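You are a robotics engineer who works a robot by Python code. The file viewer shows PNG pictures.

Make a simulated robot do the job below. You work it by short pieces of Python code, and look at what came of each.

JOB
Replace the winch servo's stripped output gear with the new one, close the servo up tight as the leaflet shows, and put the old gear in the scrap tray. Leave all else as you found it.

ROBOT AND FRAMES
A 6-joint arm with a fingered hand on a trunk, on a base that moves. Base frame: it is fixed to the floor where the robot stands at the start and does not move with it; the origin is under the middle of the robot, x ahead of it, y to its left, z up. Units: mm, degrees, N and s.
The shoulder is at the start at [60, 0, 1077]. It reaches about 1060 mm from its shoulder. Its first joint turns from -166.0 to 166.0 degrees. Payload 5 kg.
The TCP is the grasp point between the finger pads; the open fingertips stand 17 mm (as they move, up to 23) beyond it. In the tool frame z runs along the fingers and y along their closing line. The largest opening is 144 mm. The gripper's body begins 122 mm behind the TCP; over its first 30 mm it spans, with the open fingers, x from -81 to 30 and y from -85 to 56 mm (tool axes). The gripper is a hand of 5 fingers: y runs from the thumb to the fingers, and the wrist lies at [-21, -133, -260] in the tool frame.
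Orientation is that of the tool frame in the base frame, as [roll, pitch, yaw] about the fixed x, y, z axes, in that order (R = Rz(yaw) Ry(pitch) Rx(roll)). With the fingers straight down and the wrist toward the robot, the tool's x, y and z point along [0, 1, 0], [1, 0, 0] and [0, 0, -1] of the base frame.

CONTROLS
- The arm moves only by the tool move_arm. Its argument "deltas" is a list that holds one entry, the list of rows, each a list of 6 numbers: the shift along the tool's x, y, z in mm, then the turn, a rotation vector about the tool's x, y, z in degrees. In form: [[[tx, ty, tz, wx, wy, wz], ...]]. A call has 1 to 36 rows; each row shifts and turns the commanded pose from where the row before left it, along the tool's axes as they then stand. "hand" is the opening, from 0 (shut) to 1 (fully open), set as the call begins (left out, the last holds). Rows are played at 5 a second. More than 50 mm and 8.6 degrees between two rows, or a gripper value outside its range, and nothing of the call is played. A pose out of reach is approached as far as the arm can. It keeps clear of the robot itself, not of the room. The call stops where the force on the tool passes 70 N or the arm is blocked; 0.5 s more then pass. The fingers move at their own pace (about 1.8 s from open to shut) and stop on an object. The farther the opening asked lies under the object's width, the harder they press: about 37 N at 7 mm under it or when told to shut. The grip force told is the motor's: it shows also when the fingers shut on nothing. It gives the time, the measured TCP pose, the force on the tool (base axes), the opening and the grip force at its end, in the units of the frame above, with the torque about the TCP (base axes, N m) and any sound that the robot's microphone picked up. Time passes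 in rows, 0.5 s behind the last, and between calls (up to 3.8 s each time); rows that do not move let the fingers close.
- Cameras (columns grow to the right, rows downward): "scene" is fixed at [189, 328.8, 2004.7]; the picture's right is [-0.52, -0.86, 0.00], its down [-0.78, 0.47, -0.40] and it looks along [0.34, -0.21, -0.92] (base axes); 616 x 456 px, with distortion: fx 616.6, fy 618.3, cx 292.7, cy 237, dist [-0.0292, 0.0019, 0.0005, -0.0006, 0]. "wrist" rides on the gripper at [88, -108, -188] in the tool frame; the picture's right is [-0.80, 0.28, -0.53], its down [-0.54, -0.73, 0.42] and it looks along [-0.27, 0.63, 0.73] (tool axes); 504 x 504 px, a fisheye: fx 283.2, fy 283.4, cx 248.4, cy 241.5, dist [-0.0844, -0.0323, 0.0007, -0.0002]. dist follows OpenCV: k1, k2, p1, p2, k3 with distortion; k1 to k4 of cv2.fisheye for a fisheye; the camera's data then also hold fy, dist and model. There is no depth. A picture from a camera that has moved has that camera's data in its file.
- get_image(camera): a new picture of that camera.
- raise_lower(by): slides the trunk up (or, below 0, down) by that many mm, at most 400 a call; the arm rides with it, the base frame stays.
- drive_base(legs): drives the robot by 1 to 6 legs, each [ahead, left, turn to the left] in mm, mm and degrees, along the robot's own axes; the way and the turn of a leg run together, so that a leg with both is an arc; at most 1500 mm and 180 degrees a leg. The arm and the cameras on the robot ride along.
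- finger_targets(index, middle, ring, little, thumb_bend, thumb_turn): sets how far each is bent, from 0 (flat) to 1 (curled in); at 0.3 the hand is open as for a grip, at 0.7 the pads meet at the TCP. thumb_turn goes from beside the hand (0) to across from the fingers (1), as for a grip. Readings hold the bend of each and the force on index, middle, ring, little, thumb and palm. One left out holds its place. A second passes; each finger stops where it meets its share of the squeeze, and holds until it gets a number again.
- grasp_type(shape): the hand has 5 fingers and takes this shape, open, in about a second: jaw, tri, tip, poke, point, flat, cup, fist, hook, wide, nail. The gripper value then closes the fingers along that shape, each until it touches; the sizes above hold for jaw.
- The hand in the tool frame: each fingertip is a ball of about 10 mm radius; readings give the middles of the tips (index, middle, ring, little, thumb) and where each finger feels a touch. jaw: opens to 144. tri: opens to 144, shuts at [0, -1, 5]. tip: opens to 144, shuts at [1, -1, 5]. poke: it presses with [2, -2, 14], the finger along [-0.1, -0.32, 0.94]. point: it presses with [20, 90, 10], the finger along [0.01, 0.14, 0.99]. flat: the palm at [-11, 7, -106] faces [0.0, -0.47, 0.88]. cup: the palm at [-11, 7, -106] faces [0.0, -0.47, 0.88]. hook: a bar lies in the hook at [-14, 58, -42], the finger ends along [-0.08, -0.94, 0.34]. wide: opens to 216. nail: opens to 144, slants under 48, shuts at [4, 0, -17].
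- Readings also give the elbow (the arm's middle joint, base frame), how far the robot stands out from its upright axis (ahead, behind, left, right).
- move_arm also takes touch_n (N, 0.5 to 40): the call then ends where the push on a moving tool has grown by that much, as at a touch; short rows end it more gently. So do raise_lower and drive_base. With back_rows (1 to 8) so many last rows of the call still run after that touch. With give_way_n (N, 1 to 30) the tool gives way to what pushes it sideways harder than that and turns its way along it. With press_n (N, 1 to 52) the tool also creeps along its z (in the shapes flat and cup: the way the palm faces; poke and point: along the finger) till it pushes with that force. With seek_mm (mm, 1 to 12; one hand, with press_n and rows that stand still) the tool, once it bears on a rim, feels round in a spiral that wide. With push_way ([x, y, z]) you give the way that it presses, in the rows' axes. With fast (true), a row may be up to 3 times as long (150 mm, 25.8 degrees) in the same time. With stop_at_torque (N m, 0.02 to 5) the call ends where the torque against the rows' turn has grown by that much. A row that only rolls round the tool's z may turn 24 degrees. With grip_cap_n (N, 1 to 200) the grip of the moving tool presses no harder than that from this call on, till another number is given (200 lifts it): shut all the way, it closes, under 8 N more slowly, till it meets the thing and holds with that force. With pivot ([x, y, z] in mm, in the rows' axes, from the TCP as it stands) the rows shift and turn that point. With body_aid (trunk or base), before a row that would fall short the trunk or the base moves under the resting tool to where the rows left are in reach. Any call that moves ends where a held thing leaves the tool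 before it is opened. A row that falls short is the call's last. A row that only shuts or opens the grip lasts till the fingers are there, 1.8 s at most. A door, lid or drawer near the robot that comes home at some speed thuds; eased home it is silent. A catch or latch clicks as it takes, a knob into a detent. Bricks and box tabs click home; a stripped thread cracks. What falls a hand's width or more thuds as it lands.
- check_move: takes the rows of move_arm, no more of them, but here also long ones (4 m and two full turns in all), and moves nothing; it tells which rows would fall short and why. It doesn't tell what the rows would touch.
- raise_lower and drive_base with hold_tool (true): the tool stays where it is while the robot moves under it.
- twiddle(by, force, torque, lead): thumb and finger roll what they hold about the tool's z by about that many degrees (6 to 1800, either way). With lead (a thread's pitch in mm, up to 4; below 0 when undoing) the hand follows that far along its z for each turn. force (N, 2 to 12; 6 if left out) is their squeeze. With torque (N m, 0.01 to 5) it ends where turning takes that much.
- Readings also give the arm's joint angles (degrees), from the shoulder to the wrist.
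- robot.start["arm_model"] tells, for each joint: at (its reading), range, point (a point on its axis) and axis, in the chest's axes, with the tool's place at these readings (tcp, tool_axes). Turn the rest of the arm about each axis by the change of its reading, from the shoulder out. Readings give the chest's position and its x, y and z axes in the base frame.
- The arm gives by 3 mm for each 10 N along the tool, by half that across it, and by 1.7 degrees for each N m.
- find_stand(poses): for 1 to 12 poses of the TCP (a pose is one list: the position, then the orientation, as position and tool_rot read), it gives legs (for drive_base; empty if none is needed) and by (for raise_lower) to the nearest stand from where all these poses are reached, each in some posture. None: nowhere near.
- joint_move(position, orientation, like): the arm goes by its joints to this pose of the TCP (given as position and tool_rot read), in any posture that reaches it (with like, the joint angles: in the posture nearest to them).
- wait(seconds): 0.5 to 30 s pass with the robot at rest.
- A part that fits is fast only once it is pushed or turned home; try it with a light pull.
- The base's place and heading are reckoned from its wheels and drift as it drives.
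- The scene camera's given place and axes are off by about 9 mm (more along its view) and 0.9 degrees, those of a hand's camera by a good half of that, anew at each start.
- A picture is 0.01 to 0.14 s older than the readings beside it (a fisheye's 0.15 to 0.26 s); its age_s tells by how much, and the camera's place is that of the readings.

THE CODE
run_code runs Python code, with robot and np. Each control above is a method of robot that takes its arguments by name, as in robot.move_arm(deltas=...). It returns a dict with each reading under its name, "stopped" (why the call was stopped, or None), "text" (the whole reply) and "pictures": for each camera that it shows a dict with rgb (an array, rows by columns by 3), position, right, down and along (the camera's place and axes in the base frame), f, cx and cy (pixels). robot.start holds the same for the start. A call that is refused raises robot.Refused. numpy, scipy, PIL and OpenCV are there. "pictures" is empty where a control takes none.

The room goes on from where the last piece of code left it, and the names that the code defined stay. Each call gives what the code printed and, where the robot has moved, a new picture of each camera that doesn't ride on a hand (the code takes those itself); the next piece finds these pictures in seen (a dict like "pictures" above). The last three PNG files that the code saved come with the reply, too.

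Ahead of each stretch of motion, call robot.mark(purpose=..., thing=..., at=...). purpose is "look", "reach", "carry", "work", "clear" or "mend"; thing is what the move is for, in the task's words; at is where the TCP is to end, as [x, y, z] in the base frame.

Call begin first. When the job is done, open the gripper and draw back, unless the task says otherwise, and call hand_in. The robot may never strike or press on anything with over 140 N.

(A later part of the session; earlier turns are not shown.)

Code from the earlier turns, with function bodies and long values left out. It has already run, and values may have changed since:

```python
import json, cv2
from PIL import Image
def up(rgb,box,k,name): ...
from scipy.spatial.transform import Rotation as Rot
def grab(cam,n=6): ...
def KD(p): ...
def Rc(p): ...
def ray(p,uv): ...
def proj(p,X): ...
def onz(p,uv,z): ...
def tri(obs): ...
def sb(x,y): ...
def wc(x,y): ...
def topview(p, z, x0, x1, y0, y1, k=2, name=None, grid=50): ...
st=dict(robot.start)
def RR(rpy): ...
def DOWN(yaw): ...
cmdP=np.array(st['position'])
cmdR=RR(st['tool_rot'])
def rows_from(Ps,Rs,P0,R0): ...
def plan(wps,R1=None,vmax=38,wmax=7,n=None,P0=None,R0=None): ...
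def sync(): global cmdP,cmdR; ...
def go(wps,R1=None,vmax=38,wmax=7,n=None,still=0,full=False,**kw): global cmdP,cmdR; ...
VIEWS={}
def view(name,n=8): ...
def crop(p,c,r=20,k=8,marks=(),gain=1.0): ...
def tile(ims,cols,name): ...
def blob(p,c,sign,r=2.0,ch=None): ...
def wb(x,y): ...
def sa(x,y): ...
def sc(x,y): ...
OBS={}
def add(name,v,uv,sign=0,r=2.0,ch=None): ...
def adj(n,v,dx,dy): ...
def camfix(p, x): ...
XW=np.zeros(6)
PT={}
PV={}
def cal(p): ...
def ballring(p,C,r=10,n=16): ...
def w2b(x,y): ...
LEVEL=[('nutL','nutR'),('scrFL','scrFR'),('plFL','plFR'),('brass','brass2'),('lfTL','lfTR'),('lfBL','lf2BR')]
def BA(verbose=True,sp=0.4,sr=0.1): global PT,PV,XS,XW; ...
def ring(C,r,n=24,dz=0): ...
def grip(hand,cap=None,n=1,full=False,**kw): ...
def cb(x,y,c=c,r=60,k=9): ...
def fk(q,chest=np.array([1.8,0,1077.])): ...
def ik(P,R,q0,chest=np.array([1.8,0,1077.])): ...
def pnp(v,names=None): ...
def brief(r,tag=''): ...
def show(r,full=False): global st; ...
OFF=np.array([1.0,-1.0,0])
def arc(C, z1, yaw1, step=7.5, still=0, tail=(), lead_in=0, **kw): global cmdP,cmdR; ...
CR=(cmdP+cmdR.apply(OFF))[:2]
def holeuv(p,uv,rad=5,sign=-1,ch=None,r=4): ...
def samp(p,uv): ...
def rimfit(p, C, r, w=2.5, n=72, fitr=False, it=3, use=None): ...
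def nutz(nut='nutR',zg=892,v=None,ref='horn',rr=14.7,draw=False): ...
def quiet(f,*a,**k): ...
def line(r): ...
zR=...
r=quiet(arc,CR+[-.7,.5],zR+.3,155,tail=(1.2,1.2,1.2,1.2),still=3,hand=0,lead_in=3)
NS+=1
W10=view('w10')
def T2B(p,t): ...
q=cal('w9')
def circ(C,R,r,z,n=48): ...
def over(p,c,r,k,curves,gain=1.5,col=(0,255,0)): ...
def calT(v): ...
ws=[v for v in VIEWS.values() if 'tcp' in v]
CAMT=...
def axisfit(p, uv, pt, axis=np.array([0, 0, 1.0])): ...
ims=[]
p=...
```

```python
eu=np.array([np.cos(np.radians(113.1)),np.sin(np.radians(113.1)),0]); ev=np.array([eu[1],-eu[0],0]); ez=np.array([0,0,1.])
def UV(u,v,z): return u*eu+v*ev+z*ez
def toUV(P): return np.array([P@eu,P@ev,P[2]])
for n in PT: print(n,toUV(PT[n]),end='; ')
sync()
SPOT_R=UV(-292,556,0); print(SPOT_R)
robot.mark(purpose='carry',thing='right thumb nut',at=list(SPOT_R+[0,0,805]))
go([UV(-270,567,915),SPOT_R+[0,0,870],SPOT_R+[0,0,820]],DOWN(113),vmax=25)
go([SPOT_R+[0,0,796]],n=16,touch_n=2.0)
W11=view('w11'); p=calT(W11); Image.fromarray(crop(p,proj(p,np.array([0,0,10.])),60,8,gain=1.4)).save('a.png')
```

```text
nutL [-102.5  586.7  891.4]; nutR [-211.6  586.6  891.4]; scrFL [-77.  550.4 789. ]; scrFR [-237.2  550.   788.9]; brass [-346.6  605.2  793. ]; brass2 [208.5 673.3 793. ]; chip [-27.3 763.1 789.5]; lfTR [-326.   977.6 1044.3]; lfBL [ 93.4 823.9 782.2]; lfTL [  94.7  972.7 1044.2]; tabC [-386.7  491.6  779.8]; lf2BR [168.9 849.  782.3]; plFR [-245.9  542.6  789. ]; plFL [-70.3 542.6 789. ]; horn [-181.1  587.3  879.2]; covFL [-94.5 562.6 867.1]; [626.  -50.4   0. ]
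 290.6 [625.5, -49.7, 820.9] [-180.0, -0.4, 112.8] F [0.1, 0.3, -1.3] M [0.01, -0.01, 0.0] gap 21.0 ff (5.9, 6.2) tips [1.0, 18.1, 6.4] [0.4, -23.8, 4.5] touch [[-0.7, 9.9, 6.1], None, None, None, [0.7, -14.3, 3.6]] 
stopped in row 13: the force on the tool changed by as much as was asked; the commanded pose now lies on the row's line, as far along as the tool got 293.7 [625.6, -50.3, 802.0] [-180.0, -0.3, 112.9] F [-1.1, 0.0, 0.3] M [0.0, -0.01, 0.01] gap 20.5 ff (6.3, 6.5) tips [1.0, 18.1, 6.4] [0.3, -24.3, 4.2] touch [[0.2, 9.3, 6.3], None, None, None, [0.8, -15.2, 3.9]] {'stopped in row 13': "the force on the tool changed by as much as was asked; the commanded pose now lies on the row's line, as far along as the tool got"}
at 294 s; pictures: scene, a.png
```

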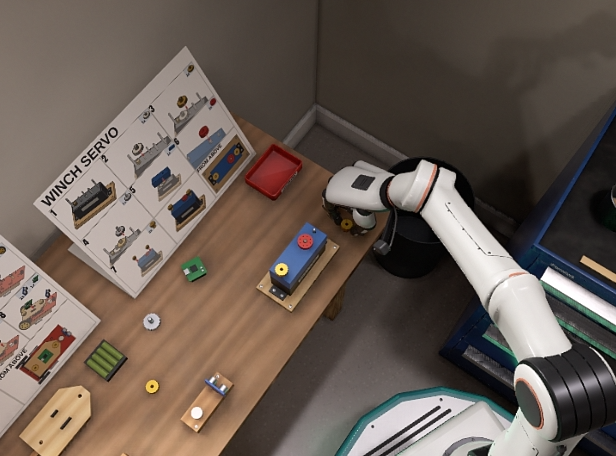

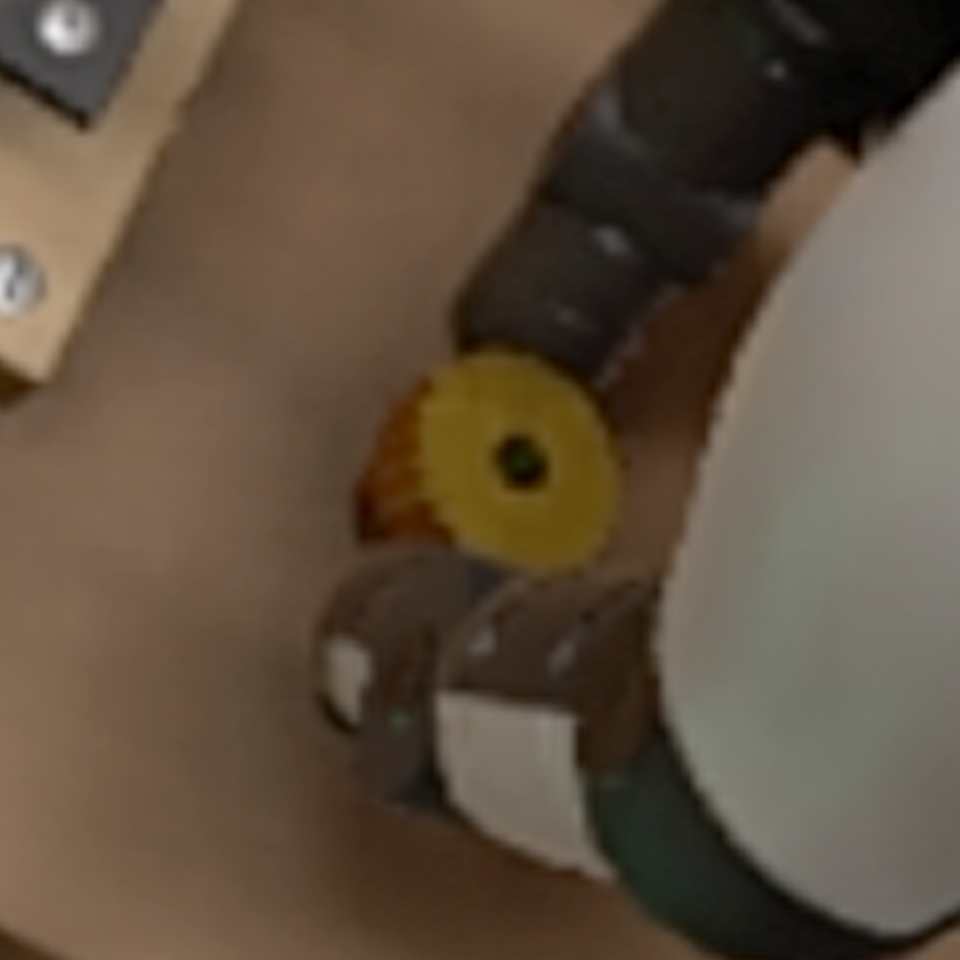

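```python
r=go([cmdP+[0,0,-1.0]],n=1,still=3)
if r['mean force'][2]>0.6:
    PLACE_R=dict(st)
    robot.mark(purpose='clear',thing='right thumb nut',at=list(SPOT_R+[0,0,840]))
    grip(0.27,None,3)
    W12=view('w12'); p=calT(W12); Image.fromarray(crop(p,proj(p,np.array([0,0,10.])),60,8,gain=1.4)).save('a.png')
```

```text
294.6 [625.3, -49.6, 803.0] [-180.0, -0.3, 112.9] F [-0.68, 0.01, 1.09] M [-0.01, -0.02, -0.01] gap 20.5 ff (6.1, 6.7) tips [1.0, 18.1, 6.4] [-0.3, -24.5, 3.8] touch [[-0.5, 10.0, 4.5], None, None, None, [0.5, -15.4, 3.4]] 
 296.5 [626.4, -50.6, 799.6] [-179.9, -0.3, 112.9] F [-0.02, 0.09, 0.33] M [0.0, -0.03, 0.04] gap 39.1 ff (0.0, 0.0)
at 297 s; pictures: scene, a.png
```

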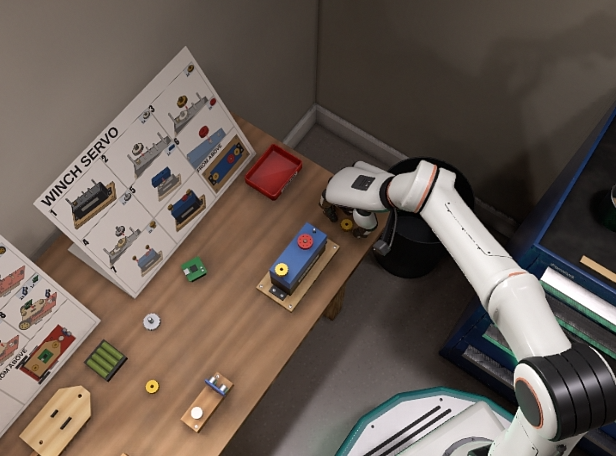

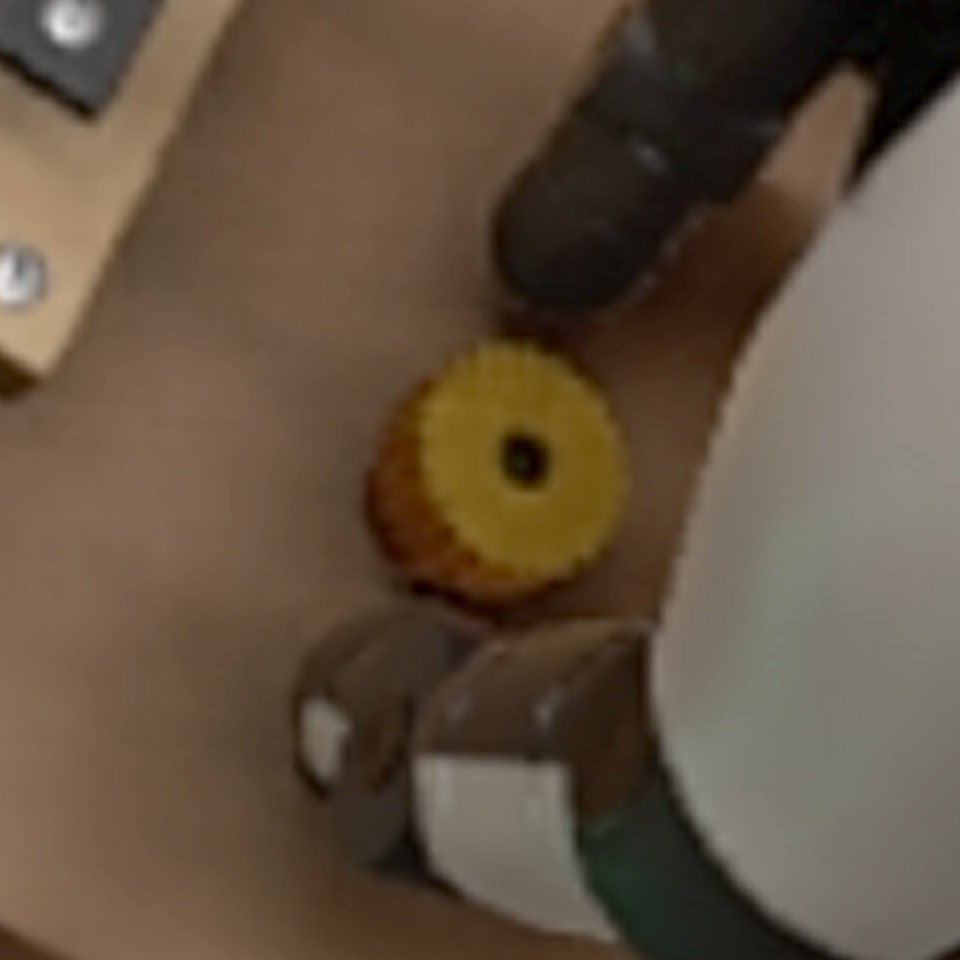

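```python
CH=np.array(st['chest position']); q=np.array(st['joint angles'])
for yaw in list(range(110,231,20)):
    q,e=ik(np.array([580,136,893.]),DOWN(yaw),q,CH); print(yaw,q,round(e,2))
q=np.array(st['joint angles'])
for yaw in list(range(90,-51,-20)):
    q,e=ik(np.array([580,136,893.]),DOWN(yaw),q,CH); print(yaw,q,round(e,2))
CL=np.array([580.0,135.0])
Ps,Rs=plan([SPOT_R+[0,0,850],UV(-265,565,925),UV(-170,582,945),np.r_[CL,925]],DOWN(20),vmax=30)
print(robot.check_move(deltas=[rows_from(Ps,Rs,cmdP,cmdR)])['text'])
print(np.c_[[toUV(P) for P in Ps],[R.as_euler('xyz',degrees=True)[2] for R in Rs]])
```

```text
110 [-10.   -5.8   0.  112.5  -1.2  43.1 -27.1] 0.0
130 [ -4.6  -1.9   0.  108.4  15.   53.3 -64.9] 0.0
150 [ -1.3   4.3   0.  101.6  18.   69.  -93. ] 0.0
170 [  -0.2   11.6    0.    92.7   13.3   86.2 -115.8] 0.0
190 [  -0.9   19.3    0.    82.6    4.   103.8 -136.9] 0.0
210 [  -3.    26.6    0.    72.1   -9.3  122.1 -159.2] 0.0
230 [  -6.1   33.2    0.    62.2  -28.   142.  -185.8] 0.0
90 [-16.6  -6.6   0.  113.3 -27.7  44.8  14.4] 0.0
70 [-22.8  -3.9   0.  110.6 -48.   57.6  43.8] 0.0
50 [-27.1   1.4   0.  104.8 -59.2  74.6  60.7] 0.0
30 [-29.1   8.4   0.   96.7 -65.6  92.5  70.9] 0.0
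10 [-29.1  15.9   0.   87.  -70.4 110.5  77.1] 0.0
-10 [-27.5  23.5   0.   76.6 -75.6 128.9  80.5] 0.0
-30 [-24.9  30.5   0.   66.4 -83.3 149.2  80.4] 0.0
-50 [ -21.5   35.2    0.    59.1 -102.9  180.    68.4] 3.0
every row is in reach
fingertips at the last pose, as now bent (base frame): [[591.0, 107.0, 918.0], [568.0, 137.0, 991.0], [545.0, 134.0, 1003.0], [528.0, 129.0, 1012.0], [571.0, 165.0, 920.0]]
[[-291.7  555.7  803.2  112.2]
 [-291.8  555.8  809.4  110.3]
 [-291.9  555.9  819.3  107.3]
 [-292.   556.   832.3  103.2]
 [-292.   556.   848.    98.4]
 [-290.6  556.5  865.9   92.8]
 [-286.2  558.   885.2   86.7]
 [-278.9  560.5  904.8   80.2]
 [-267.3  564.3  923.1   73.4]
 [-247.9  569.2  932.8   66.4]
 [-226.5  573.3  938.5   59.5]
 [-205.1  576.9  942.3   52.7]
 [-184.3  580.1  944.5   46.2]
 [-164.7  582.7  944.8   40.1]
 [-147.   584.4  942.2   34.5]
 [-132.   585.4  937.7   29.7]
 [-119.9  586.   932.9   25.6]
 [-110.9  586.3  928.8   22.6]
 [-105.3  586.4  926.    20.7]
 [-103.4  586.5  925.    20. ]]
at 297 s; pictures: scene
```

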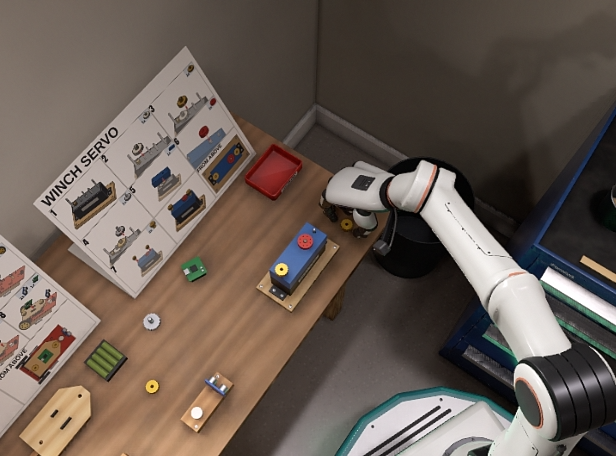

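```python
def yawof(R):
    x=R.apply([1,0,0]); y=np.degrees(np.arctan2(x[1],x[0])); return y if y>-60 else y+360
def arc(C,z1,yaw1,step=7.8,still=0,tail=(),lead_in=0,**kw):
    global cmdP,cmdR
    C=np.array(C[:2],float); y0=yawof(cmdR); ang=abs(yaw1-y0); err=(DOWN(y0).inv()*cmdR).as_rotvec()
    n=max(2,int(np.ceil(ang/step))+2); w=np.ones(n); 
    if n>=6: w[[0,-1]]=.35; w[[1,-2]]=.75
    u=np.cumsum(w)/w.sum()
    Rs=[DOWN(y0+(yaw1-y0)*x)*Rot.from_rotvec(err*(1-x)) for x in u]
    c0=cmdP+cmdR.apply(OFF); c1=np.r_[C,z1]
    Ps=[c0+(c1-c0)*x-R.apply(OFF) for x,R in zip(u,Rs)]
    for dz in tail: Ps.append(Ps[-1]+[0,0,dz]); Rs.append(Rs[-1])
    r=show(robot.move_arm(deltas=[[[0.]*6]*lead_in+rows_from(Ps,Rs,cmdP,cmdR)+[[0.]*6]*still],**kw))
    if r['stopped']: sync()
    else: cmdP,cmdR=np.array(Ps[-1]),Rs[-1]
    return r
robot.mark(purpose='reach',thing='left thumb nut',at=[580,135,893])
go([SPOT_R+[0,0,850],UV(-265,565,925),UV(-170,582,945),np.r_[CL,920]],DOWN(20),vmax=30)
print(cmdP)
W13=view('w13'); p=cal(W13)
Image.fromarray(crop(p,proj(p,PT['nutL']),130,4,[proj(p,PT[n]) for n in PT],1.3)).save('a.png')
```

```text
301.1 [582.6, 136.2, 919.0] [179.6, -0.1, 19.9] F [0.4, -0.3, -0.3] M [0.02, -0.02, 0.01] gap 38.8 ff (0.0, 0.0)  
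[580. 135. 920.]
at 301 s; pictures: scene, a.png
```

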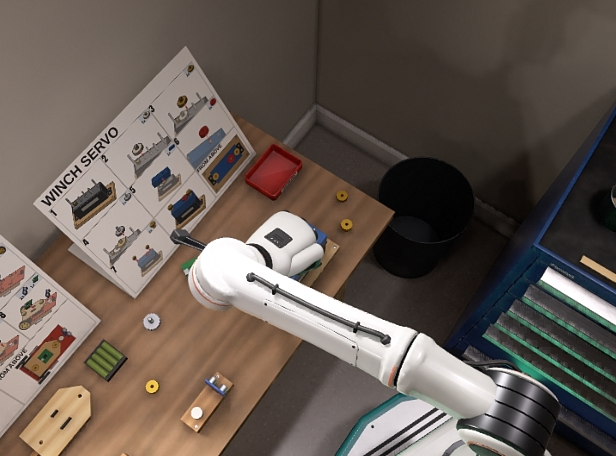

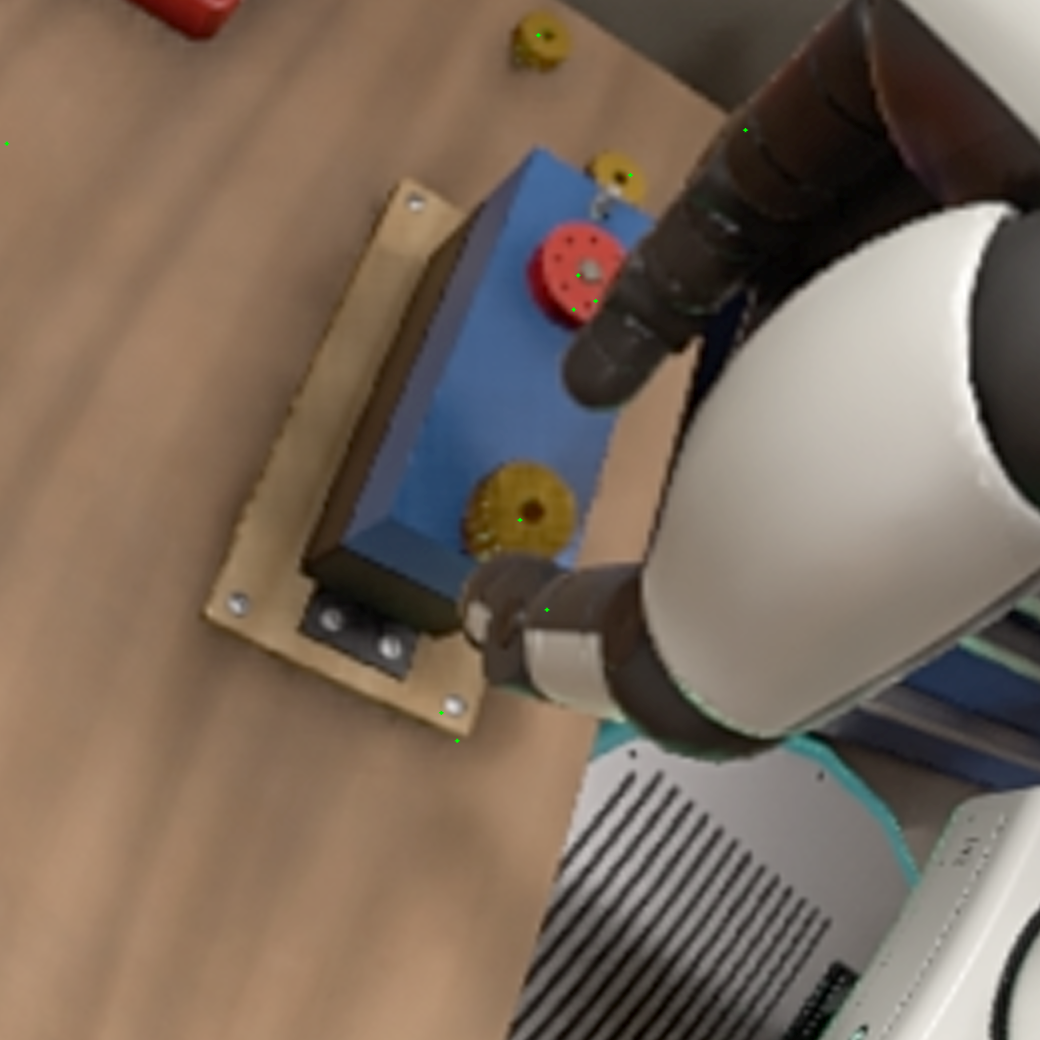

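```python
c=proj(cal('w13'),PT['nutL'])
def cq(x,y): return (c[0]-130+(x+.5)/4,c[1]-130+(y+.5)/4)
add('nutL','w13',cq(533,510),-1,4); add('horn','w13',cq(591,271)); add('brass','w13',cq(547,36),-1,1.5); add('scrFL','w13',cq(454,706)); add('plFL','w13',cq(469,733))
add('scrBL','w13',cq(238,604)); add('scrBL','S',sb(524,625)); add('scrBR','w13',cq(415,203)); add('scrBR','w4',wc(418.5,703.5))
add('covBR','w13',cq(536,147)); add('covBL','w13',cq(391,517)); add('covBL','S',sb(558,556)); add('covBL','w4',wc(502,436))
c8=proj(camfix(VIEWS['w8'],XW),PT['nutR'])
p=cal('w13'); up(W13['rgb'],(0,0,504,504),2,'b.png')
LEVEL+= [('scrBL','scrFL'),('scrBR','scrFR'),('covBL','covFL')]
tile([crop(VIEWS[v],OBS[n][v],8,11,[OBS[n][v]],1.5) for n in OBS for v in OBS[n] if v=='w13' or n in('scrBL','scrBR','covBL')],6,'a.png')
BA(sp=1.0,sr=0.35); print(PV)
```

```text
XW [0.13, -0.13, -0.07, 6.69, 2.04, -0.33] [0.22, 0.2, 0.23, 1.06, 1.16, 1.8] 
XS [0.43, -0.48, 0.52, -3.52, -3.73, 21.09] cost 46.38335222716232
nutL [579.4 134.4 892.8] [1.1 1.  2. ] {}
nutR [621.5  34.2 892.8] [1.2 0.9 2. ] {}
scrFL [535.8 143.4 791.3] [1.4 1.1 2.4] {}
scrFR [597.6  -3.6 791.2] [1.4 1.  2.4] {}
brass [690.7 -82.3 794.3] [1.9 1.3 2.6] {}
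brass2 [537.9 453.3 794.3] [2.3 2.6 2.6] {}
chip [711.8 271.7 790.8] [1.9 1.9 2.8] {}
lfTR [1025.2   81.  1043.9] [3.  2.2 2.4] {}
lfBL [720.8 406.  783.3] [2.3 2.5 2.9] {'w0': [-0.5, 0.1], 'w2': [0.2, -0.9]}
lfTL [ 857.5  465.2 1043.8] [2.6 3.  2.4] {}
tabC [ 601.9 -163.1  782.2] [1.8 1.6 2.7] {}
lf2BR [714.5 485.  783.3] [2.5 3.  2.9] {}
plFR [594.1 -14.4 791.2] [1.4 1.  2.4] {'w0': [-0.1, 0.5]}
plFL [526.2 146.6 791.3] [1.4 1.2 2.4] {'S': [-0.1, 0.5], 'w0': [-0.1, -0.6], 'w1': [-0.0, -0.6], 'w4': [-0.5, 0.2]}
horn [610.1  62.4 880.9] [1.1 0.9 2.1] {}
covFL [554.  132.1 869.2] [1.1 1.  2.1] {'S': [-0.2, -0.6], 'w0': [-0.5, -0.6]}
scrBL [604.1 172.1 791.3] [1.4 1.2 2.4] {}
scrBR [665.9  25.1 791.2] [1.6 1.1 2.4] {}
covBL [598.6 150.9 869.3] [1.2 1.1 2.1] {'S': [0.1, 0.7], 'w4': [0.2, 0.5]}
{'w0': array([ 0.1, -0.1, -0.1,  0.3, -0.2, -0.7]), 'w1': array([-0.2, -0.1, -0.3,  0.6, -0.4,  1.1]), 'w13': array([ 0.1, -0.2, -0. , -0.1,  0.6, -1.4]), 'w2': array([ 0.1,  0.2, -0.1,  0.6,  0.8, -0.1]), 'w3': array([-0.1, -0. , -0. ,  0.2,  0.5, -0.1]), 'w4': array([-0.5,  0.8,  1. , -0.7, -0.2,  1.4])}
at 301 s; pictures: b.png, a.png
```

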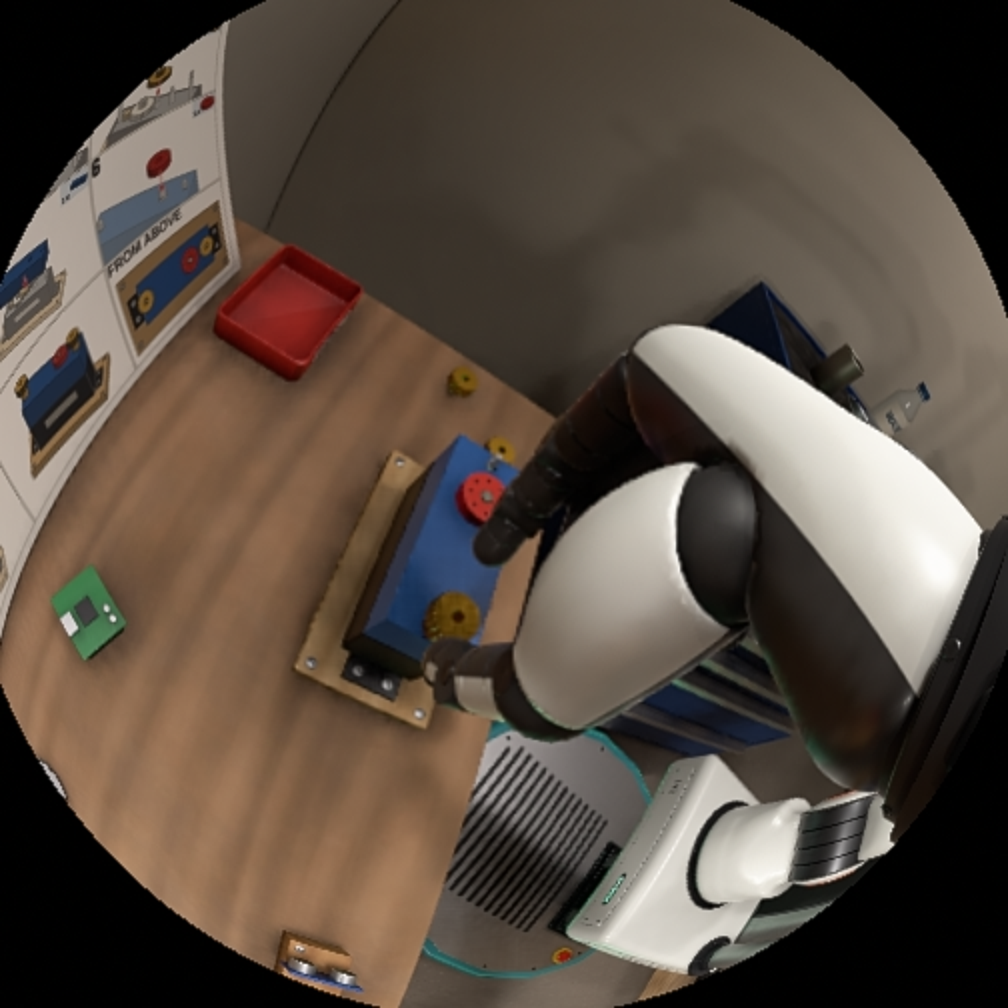

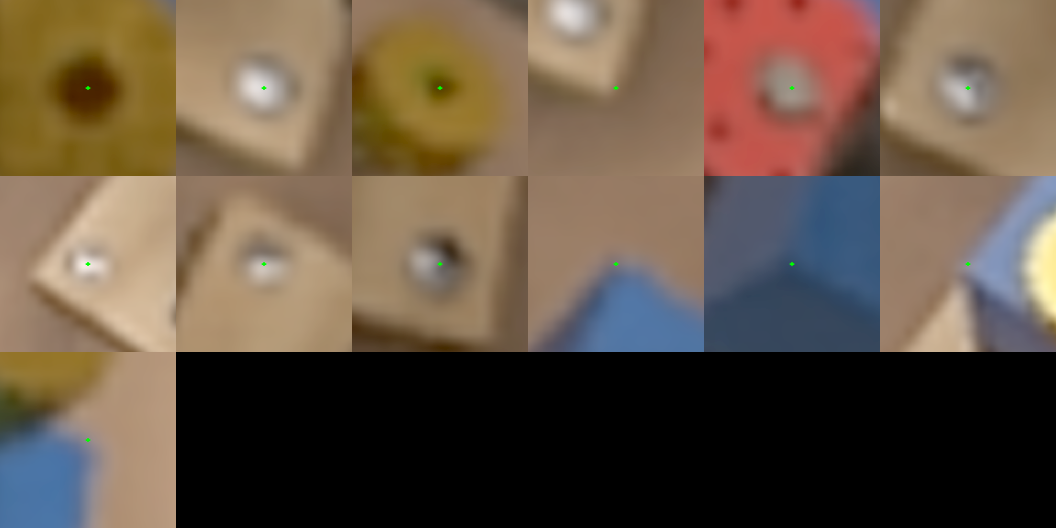

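```python
def truepose(p):
    t=calT(p); Rw=Rc(p).T; Rt=Rc(t).T   # columns: camera axes in world / in tool
    R=Rot.from_matrix(Rw@Rt.T); return p['position']-R.apply(t['position']),R
P,R=truepose(cal('w13')); print(P,R.as_euler('xyz',degrees=True))
cmdP=(P*2+np.array(st['position']))/3; cmdR=R
CL=PT['nutL'][:2].copy(); zL=893.0
go([np.r_[CL,zL]-DOWN(20).apply(OFF)],DOWN(20),vmax=10,hand=0.25,touch_n=6)
robot.mark(purpose='work',thing='left thumb nut',at=[579,134,896])
grip(0,14,3)
arc(CL,zL,30,step=4,still=3)
```

```text
[582.1 137.  920.2] [179.7  -0.1  20. ]
 302.7 [577.2, 132.3, 892.6] [-179.9, 0.3, 19.6] F [0.2, 0.2, -0.5] M [0.0, 0.01, -0.03] gap 37.5 ff (0.0, 0.0)  
 304.8 [576.9, 132.3, 892.4] [-179.9, 0.3, 19.6] F [-0.77, -0.45, 0.02] M [-0.03, -0.02, -0.06] gap 22.4 ff (12.1, 11.8) tips [1.1, 17.8, 4.6] [-0.5, -22.5, 4.9] touch [[2.4, 11.2, 5.2], None, None, None, [1.1, -14.1, 3.9]] 
 306.6 [576.9, 132.1, 892.4] [-179.9, 0.3, 29.8] F [-1.14, -0.68, 0.02] M [0.03, -0.03, -0.06] gap 22.8 ff (11.0, 11.2) tips [1.1, 17.8, 4.6] [1.5, -21.9, 5.2] touch [[0.1, 11.1, 5.1], None, None, None, [3.5, -13.2, 4.7]]
at 307 s; pictures: scene
```

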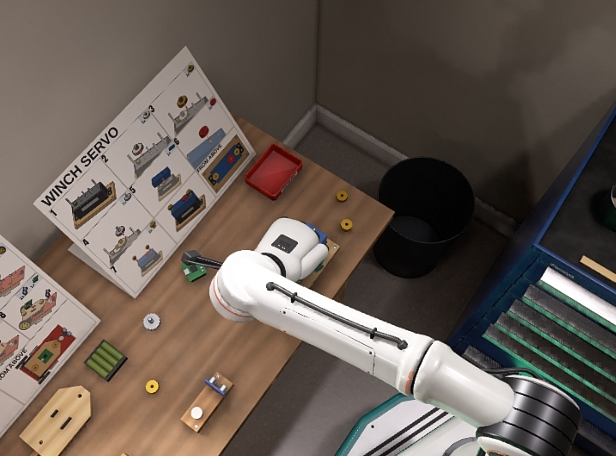

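```python
totL=10
r=quiet(arc,CL,zL+.4,198,tail=(1.0,),still=3,grip_cap_n=9); print(line(r),r['tool_rot']); totL+=168
W14=view('w14'); p=cal(W14)
Image.fromarray(crop(p,proj(p,PT['nutL']),130,4,[proj(p,PT[n]) for n in PT],1.3)).save('a.png')
```

```text
t312 [579.3, 134.2, 894.4] F[-2.07, 1.89, 1.0] Mz -0.01 gap 20.9 ff 8.9 6.7 touch [1.0, 12.3, 6.2] [-0.5, -12.5, 4.3]  [-179.9, -0.1, -162.0]
at 312 s; pictures: scene, a.png
```

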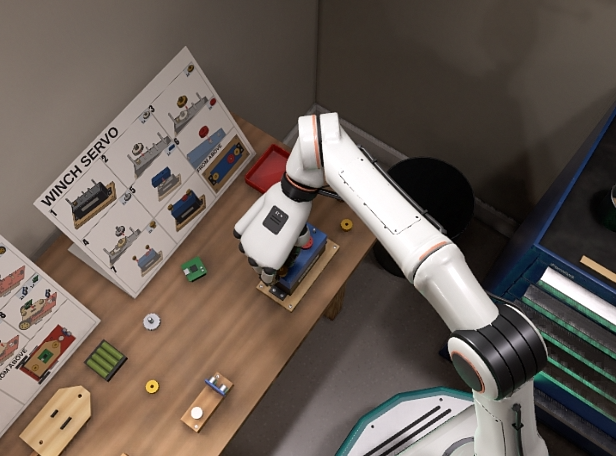

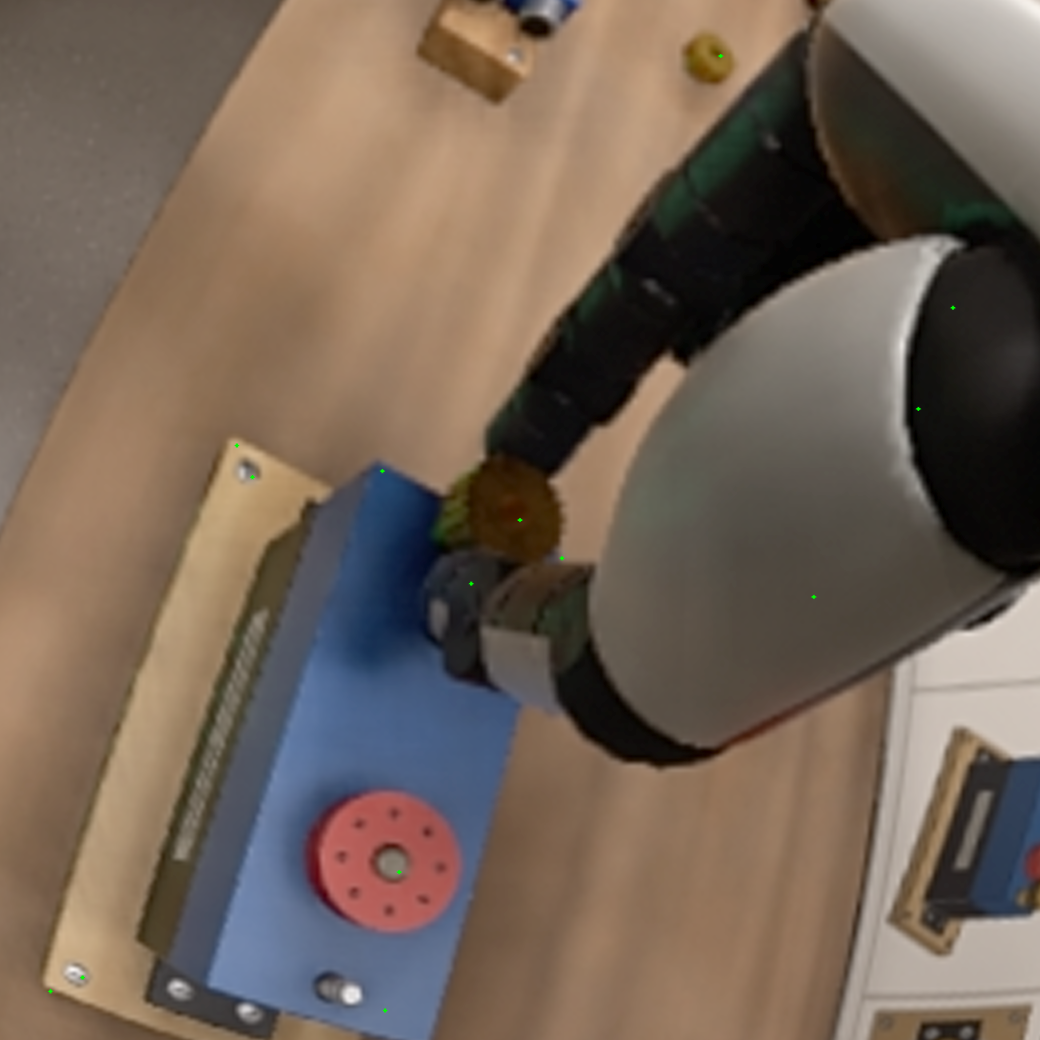

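```python
free=False
for i in range(9):
    zL+=.4
    quiet(arc,CL+[.2,.1],zL,20,hand=0.235,lead_in=2)
    r=quiet(arc,CL+[-.4,.3],zL+1.9,198,tail=(1.2,1.2),still=3,hand=0,lead_in=3); totL+=178; print(totL,line(r))
    if r['stopped'] or np.abs(r['mean force']).max()>9: break
    if r['mean force'][2]>-1.7:
        r=quiet(go,[cmdP+[0,0,2.4]],n=2,still=3); print('   pull',line(r))
        if r['mean force'][2]>-1.7: free=True; break
print(free)
W15=view('w15'); p=calT(W15); Image.fromarray(crop(p,proj(p,np.array([0,0,10.])),60,8,gain=1.6)).save('a.png')
```

```text
356  t327 [577.1, 136.0, 896.0] F[3.36, 0.91, -6.4] Mz 0.00 gap 19.1 ff 7.5 7.6 touch [0.7, 10.7, 6.0] [0.5, -12.5, 3.2] 
534  t342 [577.6, 136.2, 897.1] F[1.0, 0.24, -7.09] Mz -0.01 gap 20.6 ff 7.3 7.3 touch [1.7, 10.4, 6.2] [-0.3, -13.1, 3.8] 
712  t358 [578.3, 135.8, 897.0] F[1.22, 1.02, -7.0] Mz 0.00 gap 17.1 ff 7.4 7.0 touch [1.0, 10.7, 6.4] [0.9, -14.3, 3.9] 
890  t374 [578.8, 134.5, 896.4] F[0.52, -1.91, -5.13] Mz -0.02 gap 18.1 ff 6.6 7.9 touch [1.8, 11.8, 6.3] [-0.7, -12.3, 3.9] 
1068  t388 [578.1, 134.9, 896.6] F[3.06, -1.06, -6.75] Mz 0.00 gap 16.9 ff 6.9 8.6 touch [0.5, 12.0, 6.4] [-0.8, -12.3, 5.2] 
1246  t404 [578.8, 135.1, 896.5] F[0.98, -2.02, -6.64] Mz 0.02 gap 18.0 ff 6.5 9.0 touch [2.4, 10.7, 5.7] [-0.1, -13.5, 4.9] 
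1424  t419 [578.0, 136.5, 896.3] F[1.36, -0.55, -4.44] Mz -0.05 gap 19.9 ff 6.8 7.9 touch [1.6, 10.4, 6.0] [-0.8, -14.0, 3.9] 
1602  t433 [578.0, 136.1, 899.5] F[0.82, -0.6, -0.08] Mz 0.01 gap 19.8 ff 7.1 7.6 touch [0.7, 11.2, 6.3] [-0.2, -13.6, 4.6] 
   pull  t434 [577.7, 136.2, 901.6] F[-0.17, 0.18, -0.15] Mz 0.01 gap 19.8 ff 7.3 7.3 touch [1.2, 11.0, 6.3] [-0.2, -11.9, 3.5] 
True
at 435 s; pictures: scene, a.png
```

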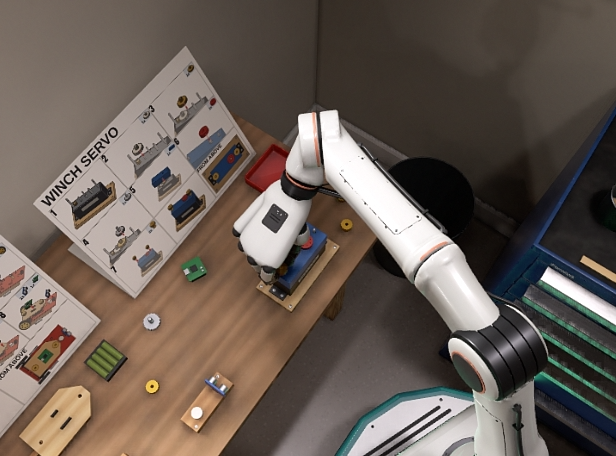

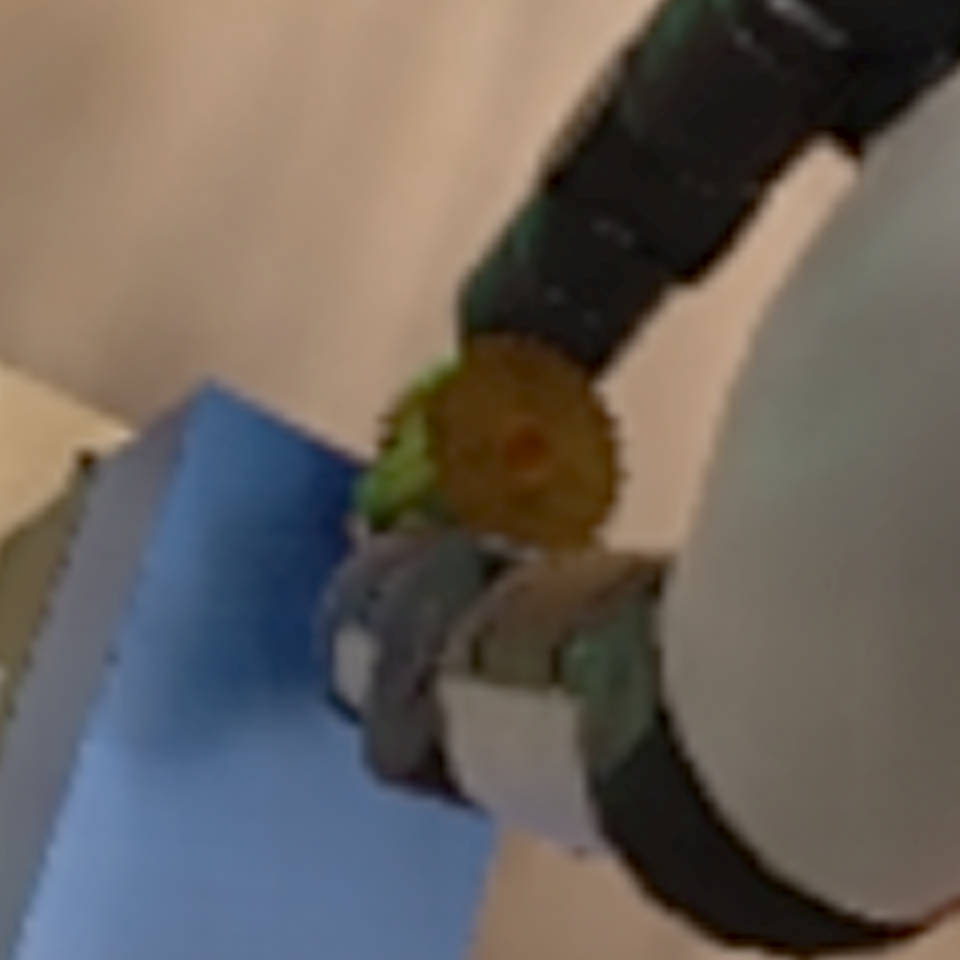

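```python
SPOT_L=UV(0,548,0); print(SPOT_L)
robot.mark(purpose='carry',thing='left thumb nut',at=list(SPOT_L+[0,0,802]))
go([cmdP+[0,0,12]],n=3)
go([cmdP+[0,0,10]+12*eu,UV(-30,560,915),SPOT_L+[0,0,865],SPOT_L+[0,0,813]],DOWN(113),vmax=22)
r=go([SPOT_L+[0,0,795]],n=14,touch_n=2.0,still=0)
r=go([cmdP+[0,0,-.6]],n=1,still=3)
W16=view('w16'); p=calT(W16); Image.fromarray(crop(p,proj(p,np.array([0,0,10.])),60,8,gain=1.4)).save('a.png')
```

```text
[504.1 215.    0. ]
 435.4 [577.7, 136.1, 913.6] [179.9, -0.5, -162.3] F [-0.2, -0.7, -1.2] M [0.02, 0.03, 0.03] gap 19.8 ff (7.3, 7.3) tips [0.8, 17.8, 5.5] [-0.7, -22.0, 4.3] touch [[1.1, 10.6, 5.3], None, None, None, [-0.4, -13.0, 3.9]] 
 439.6 [500.9, 216.4, 811.9] [-180.0, 0.1, 113.2] F [0.3, 0.0, -0.9] M [0.0, -0.01, 0.01] gap 18.2 ff (7.4, 7.4) tips [0.8, 17.8, 5.5] [-0.7, -22.0, 4.3] touch [[0.7, 11.5, 6.1], None, None, None, [-0.9, -14.1, 3.8]] 
stopped in row 11: the force on the tool changed by as much as was asked; the commanded pose now lies on the row's line, as far along as the tool got 442.3 [500.1, 216.3, 800.3] [-180.0, 0.1, 113.2] F [-0.4, 0.1, 1.1] M [-0.03, -0.02, 0.0] gap 21.4 ff (8.6, 8.5) tips [1.4, 17.9, 5.3] [-0.2, -23.1, 3.4] touch [[1.7, 10.1, 4.5], None, None, None, [-0.1, -13.7, 4.2]] {'stopped in row 11': "the force on the tool changed by as much as was asked; the commanded pose now lies on the row's line, as far along as the tool got"}
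 443.2 [501.1, 216.0, 799.4] [-180.0, 0.1, 113.2] F [-0.22, 0.29, 1.22] M [-0.01, -0.01, -0.04] gap 21.4 ff (8.6, 8.6) tips [1.4, 17.9, 5.3] [-0.2, -23.1, 3.4] touch [[1.3, 10.1, 4.7], None, None, None, [-0.5, -14.0, 3.6]]
at 443 s; pictures: scene, a.png
```

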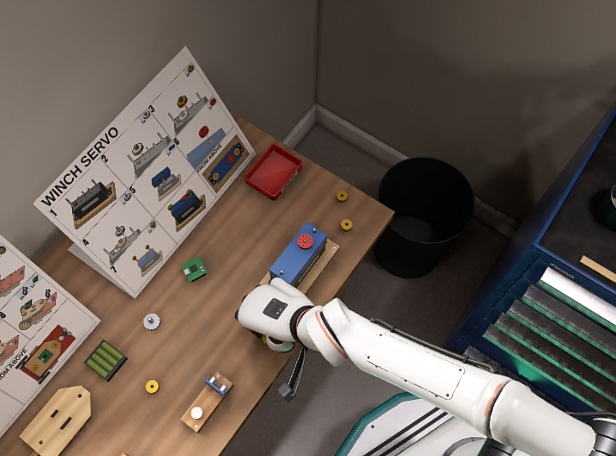

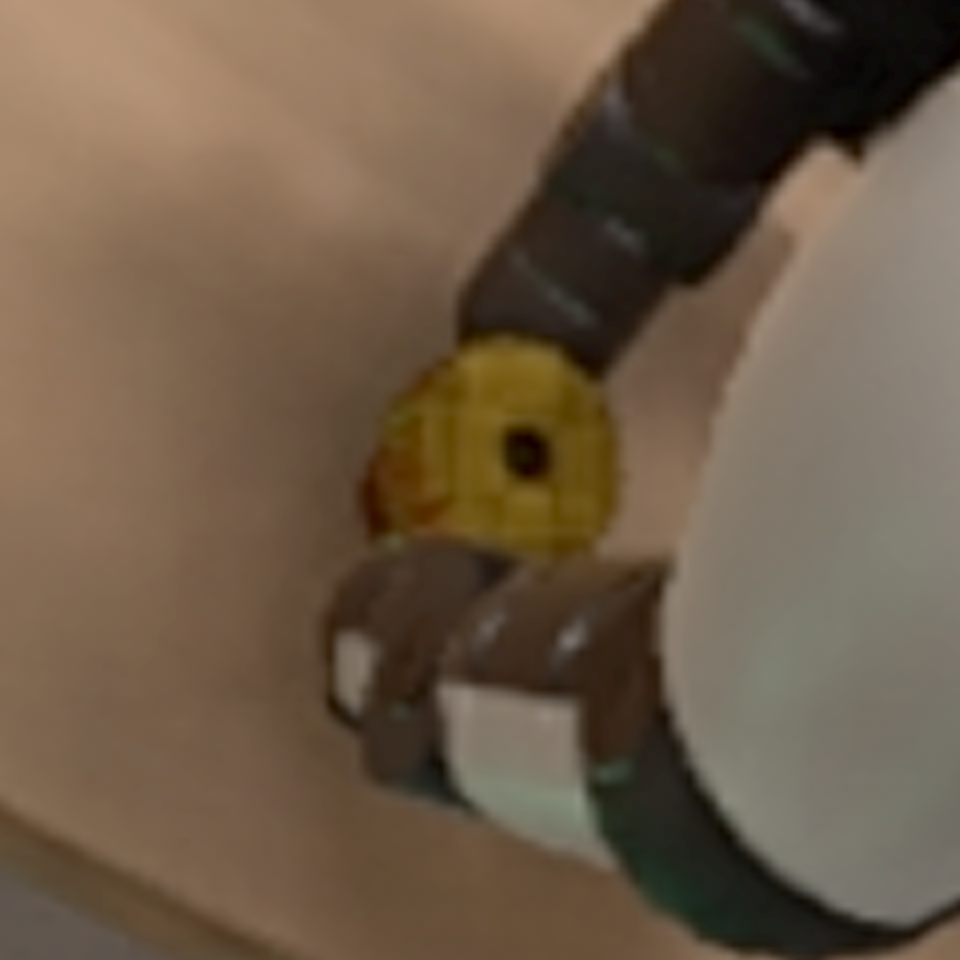

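```python
robot.mark(purpose='clear',thing='left thumb nut',at=list(SPOT_L+[0,0,840]))
grip(0.28,None,3); PLACE_L=(cmdP.copy(),cmdR); W17=view('w17')
robot.mark(purpose='reach',thing='red horn',at=[610,62.5,884])
HP=np.r_[PT['horn'][:2],0]-DOWN(113).apply(OFF)
go([cmdP+[0,0,45],UV(-25,556,905),UV(-110,578,925),HP+[0,0,908]],DOWN(113),vmax=30)
W18=view('w18'); p=cal(W18)
Image.fromarray(crop(p,np.array([190,290.]),130,4,[proj(p,PT[n]) for n in PT],1.3)).save('a.png')
p=calT(W17); Image.fromarray(crop(p,proj(p,np.array([0,0,10.])),40,8,gain=1.4)).save('b.png')
```

```text
445.1 [501.2, 215.9, 799.0] [-180.0, 0.1, 113.2] F [-0.05, 0.15, 0.32] M [0.01, 0.0, 0.01] gap 40.8 ff (0.1, 0.0)  
 449.3 [611.7, 60.8, 908.2] [-179.7, -0.2, 112.7] F [-0.4, -0.3, 0.3] M [-0.01, 0.04, 0.03] gap 40.8 ff (0.1, 0.0)
at 449 s; pictures: scene, a.png, b.png
```

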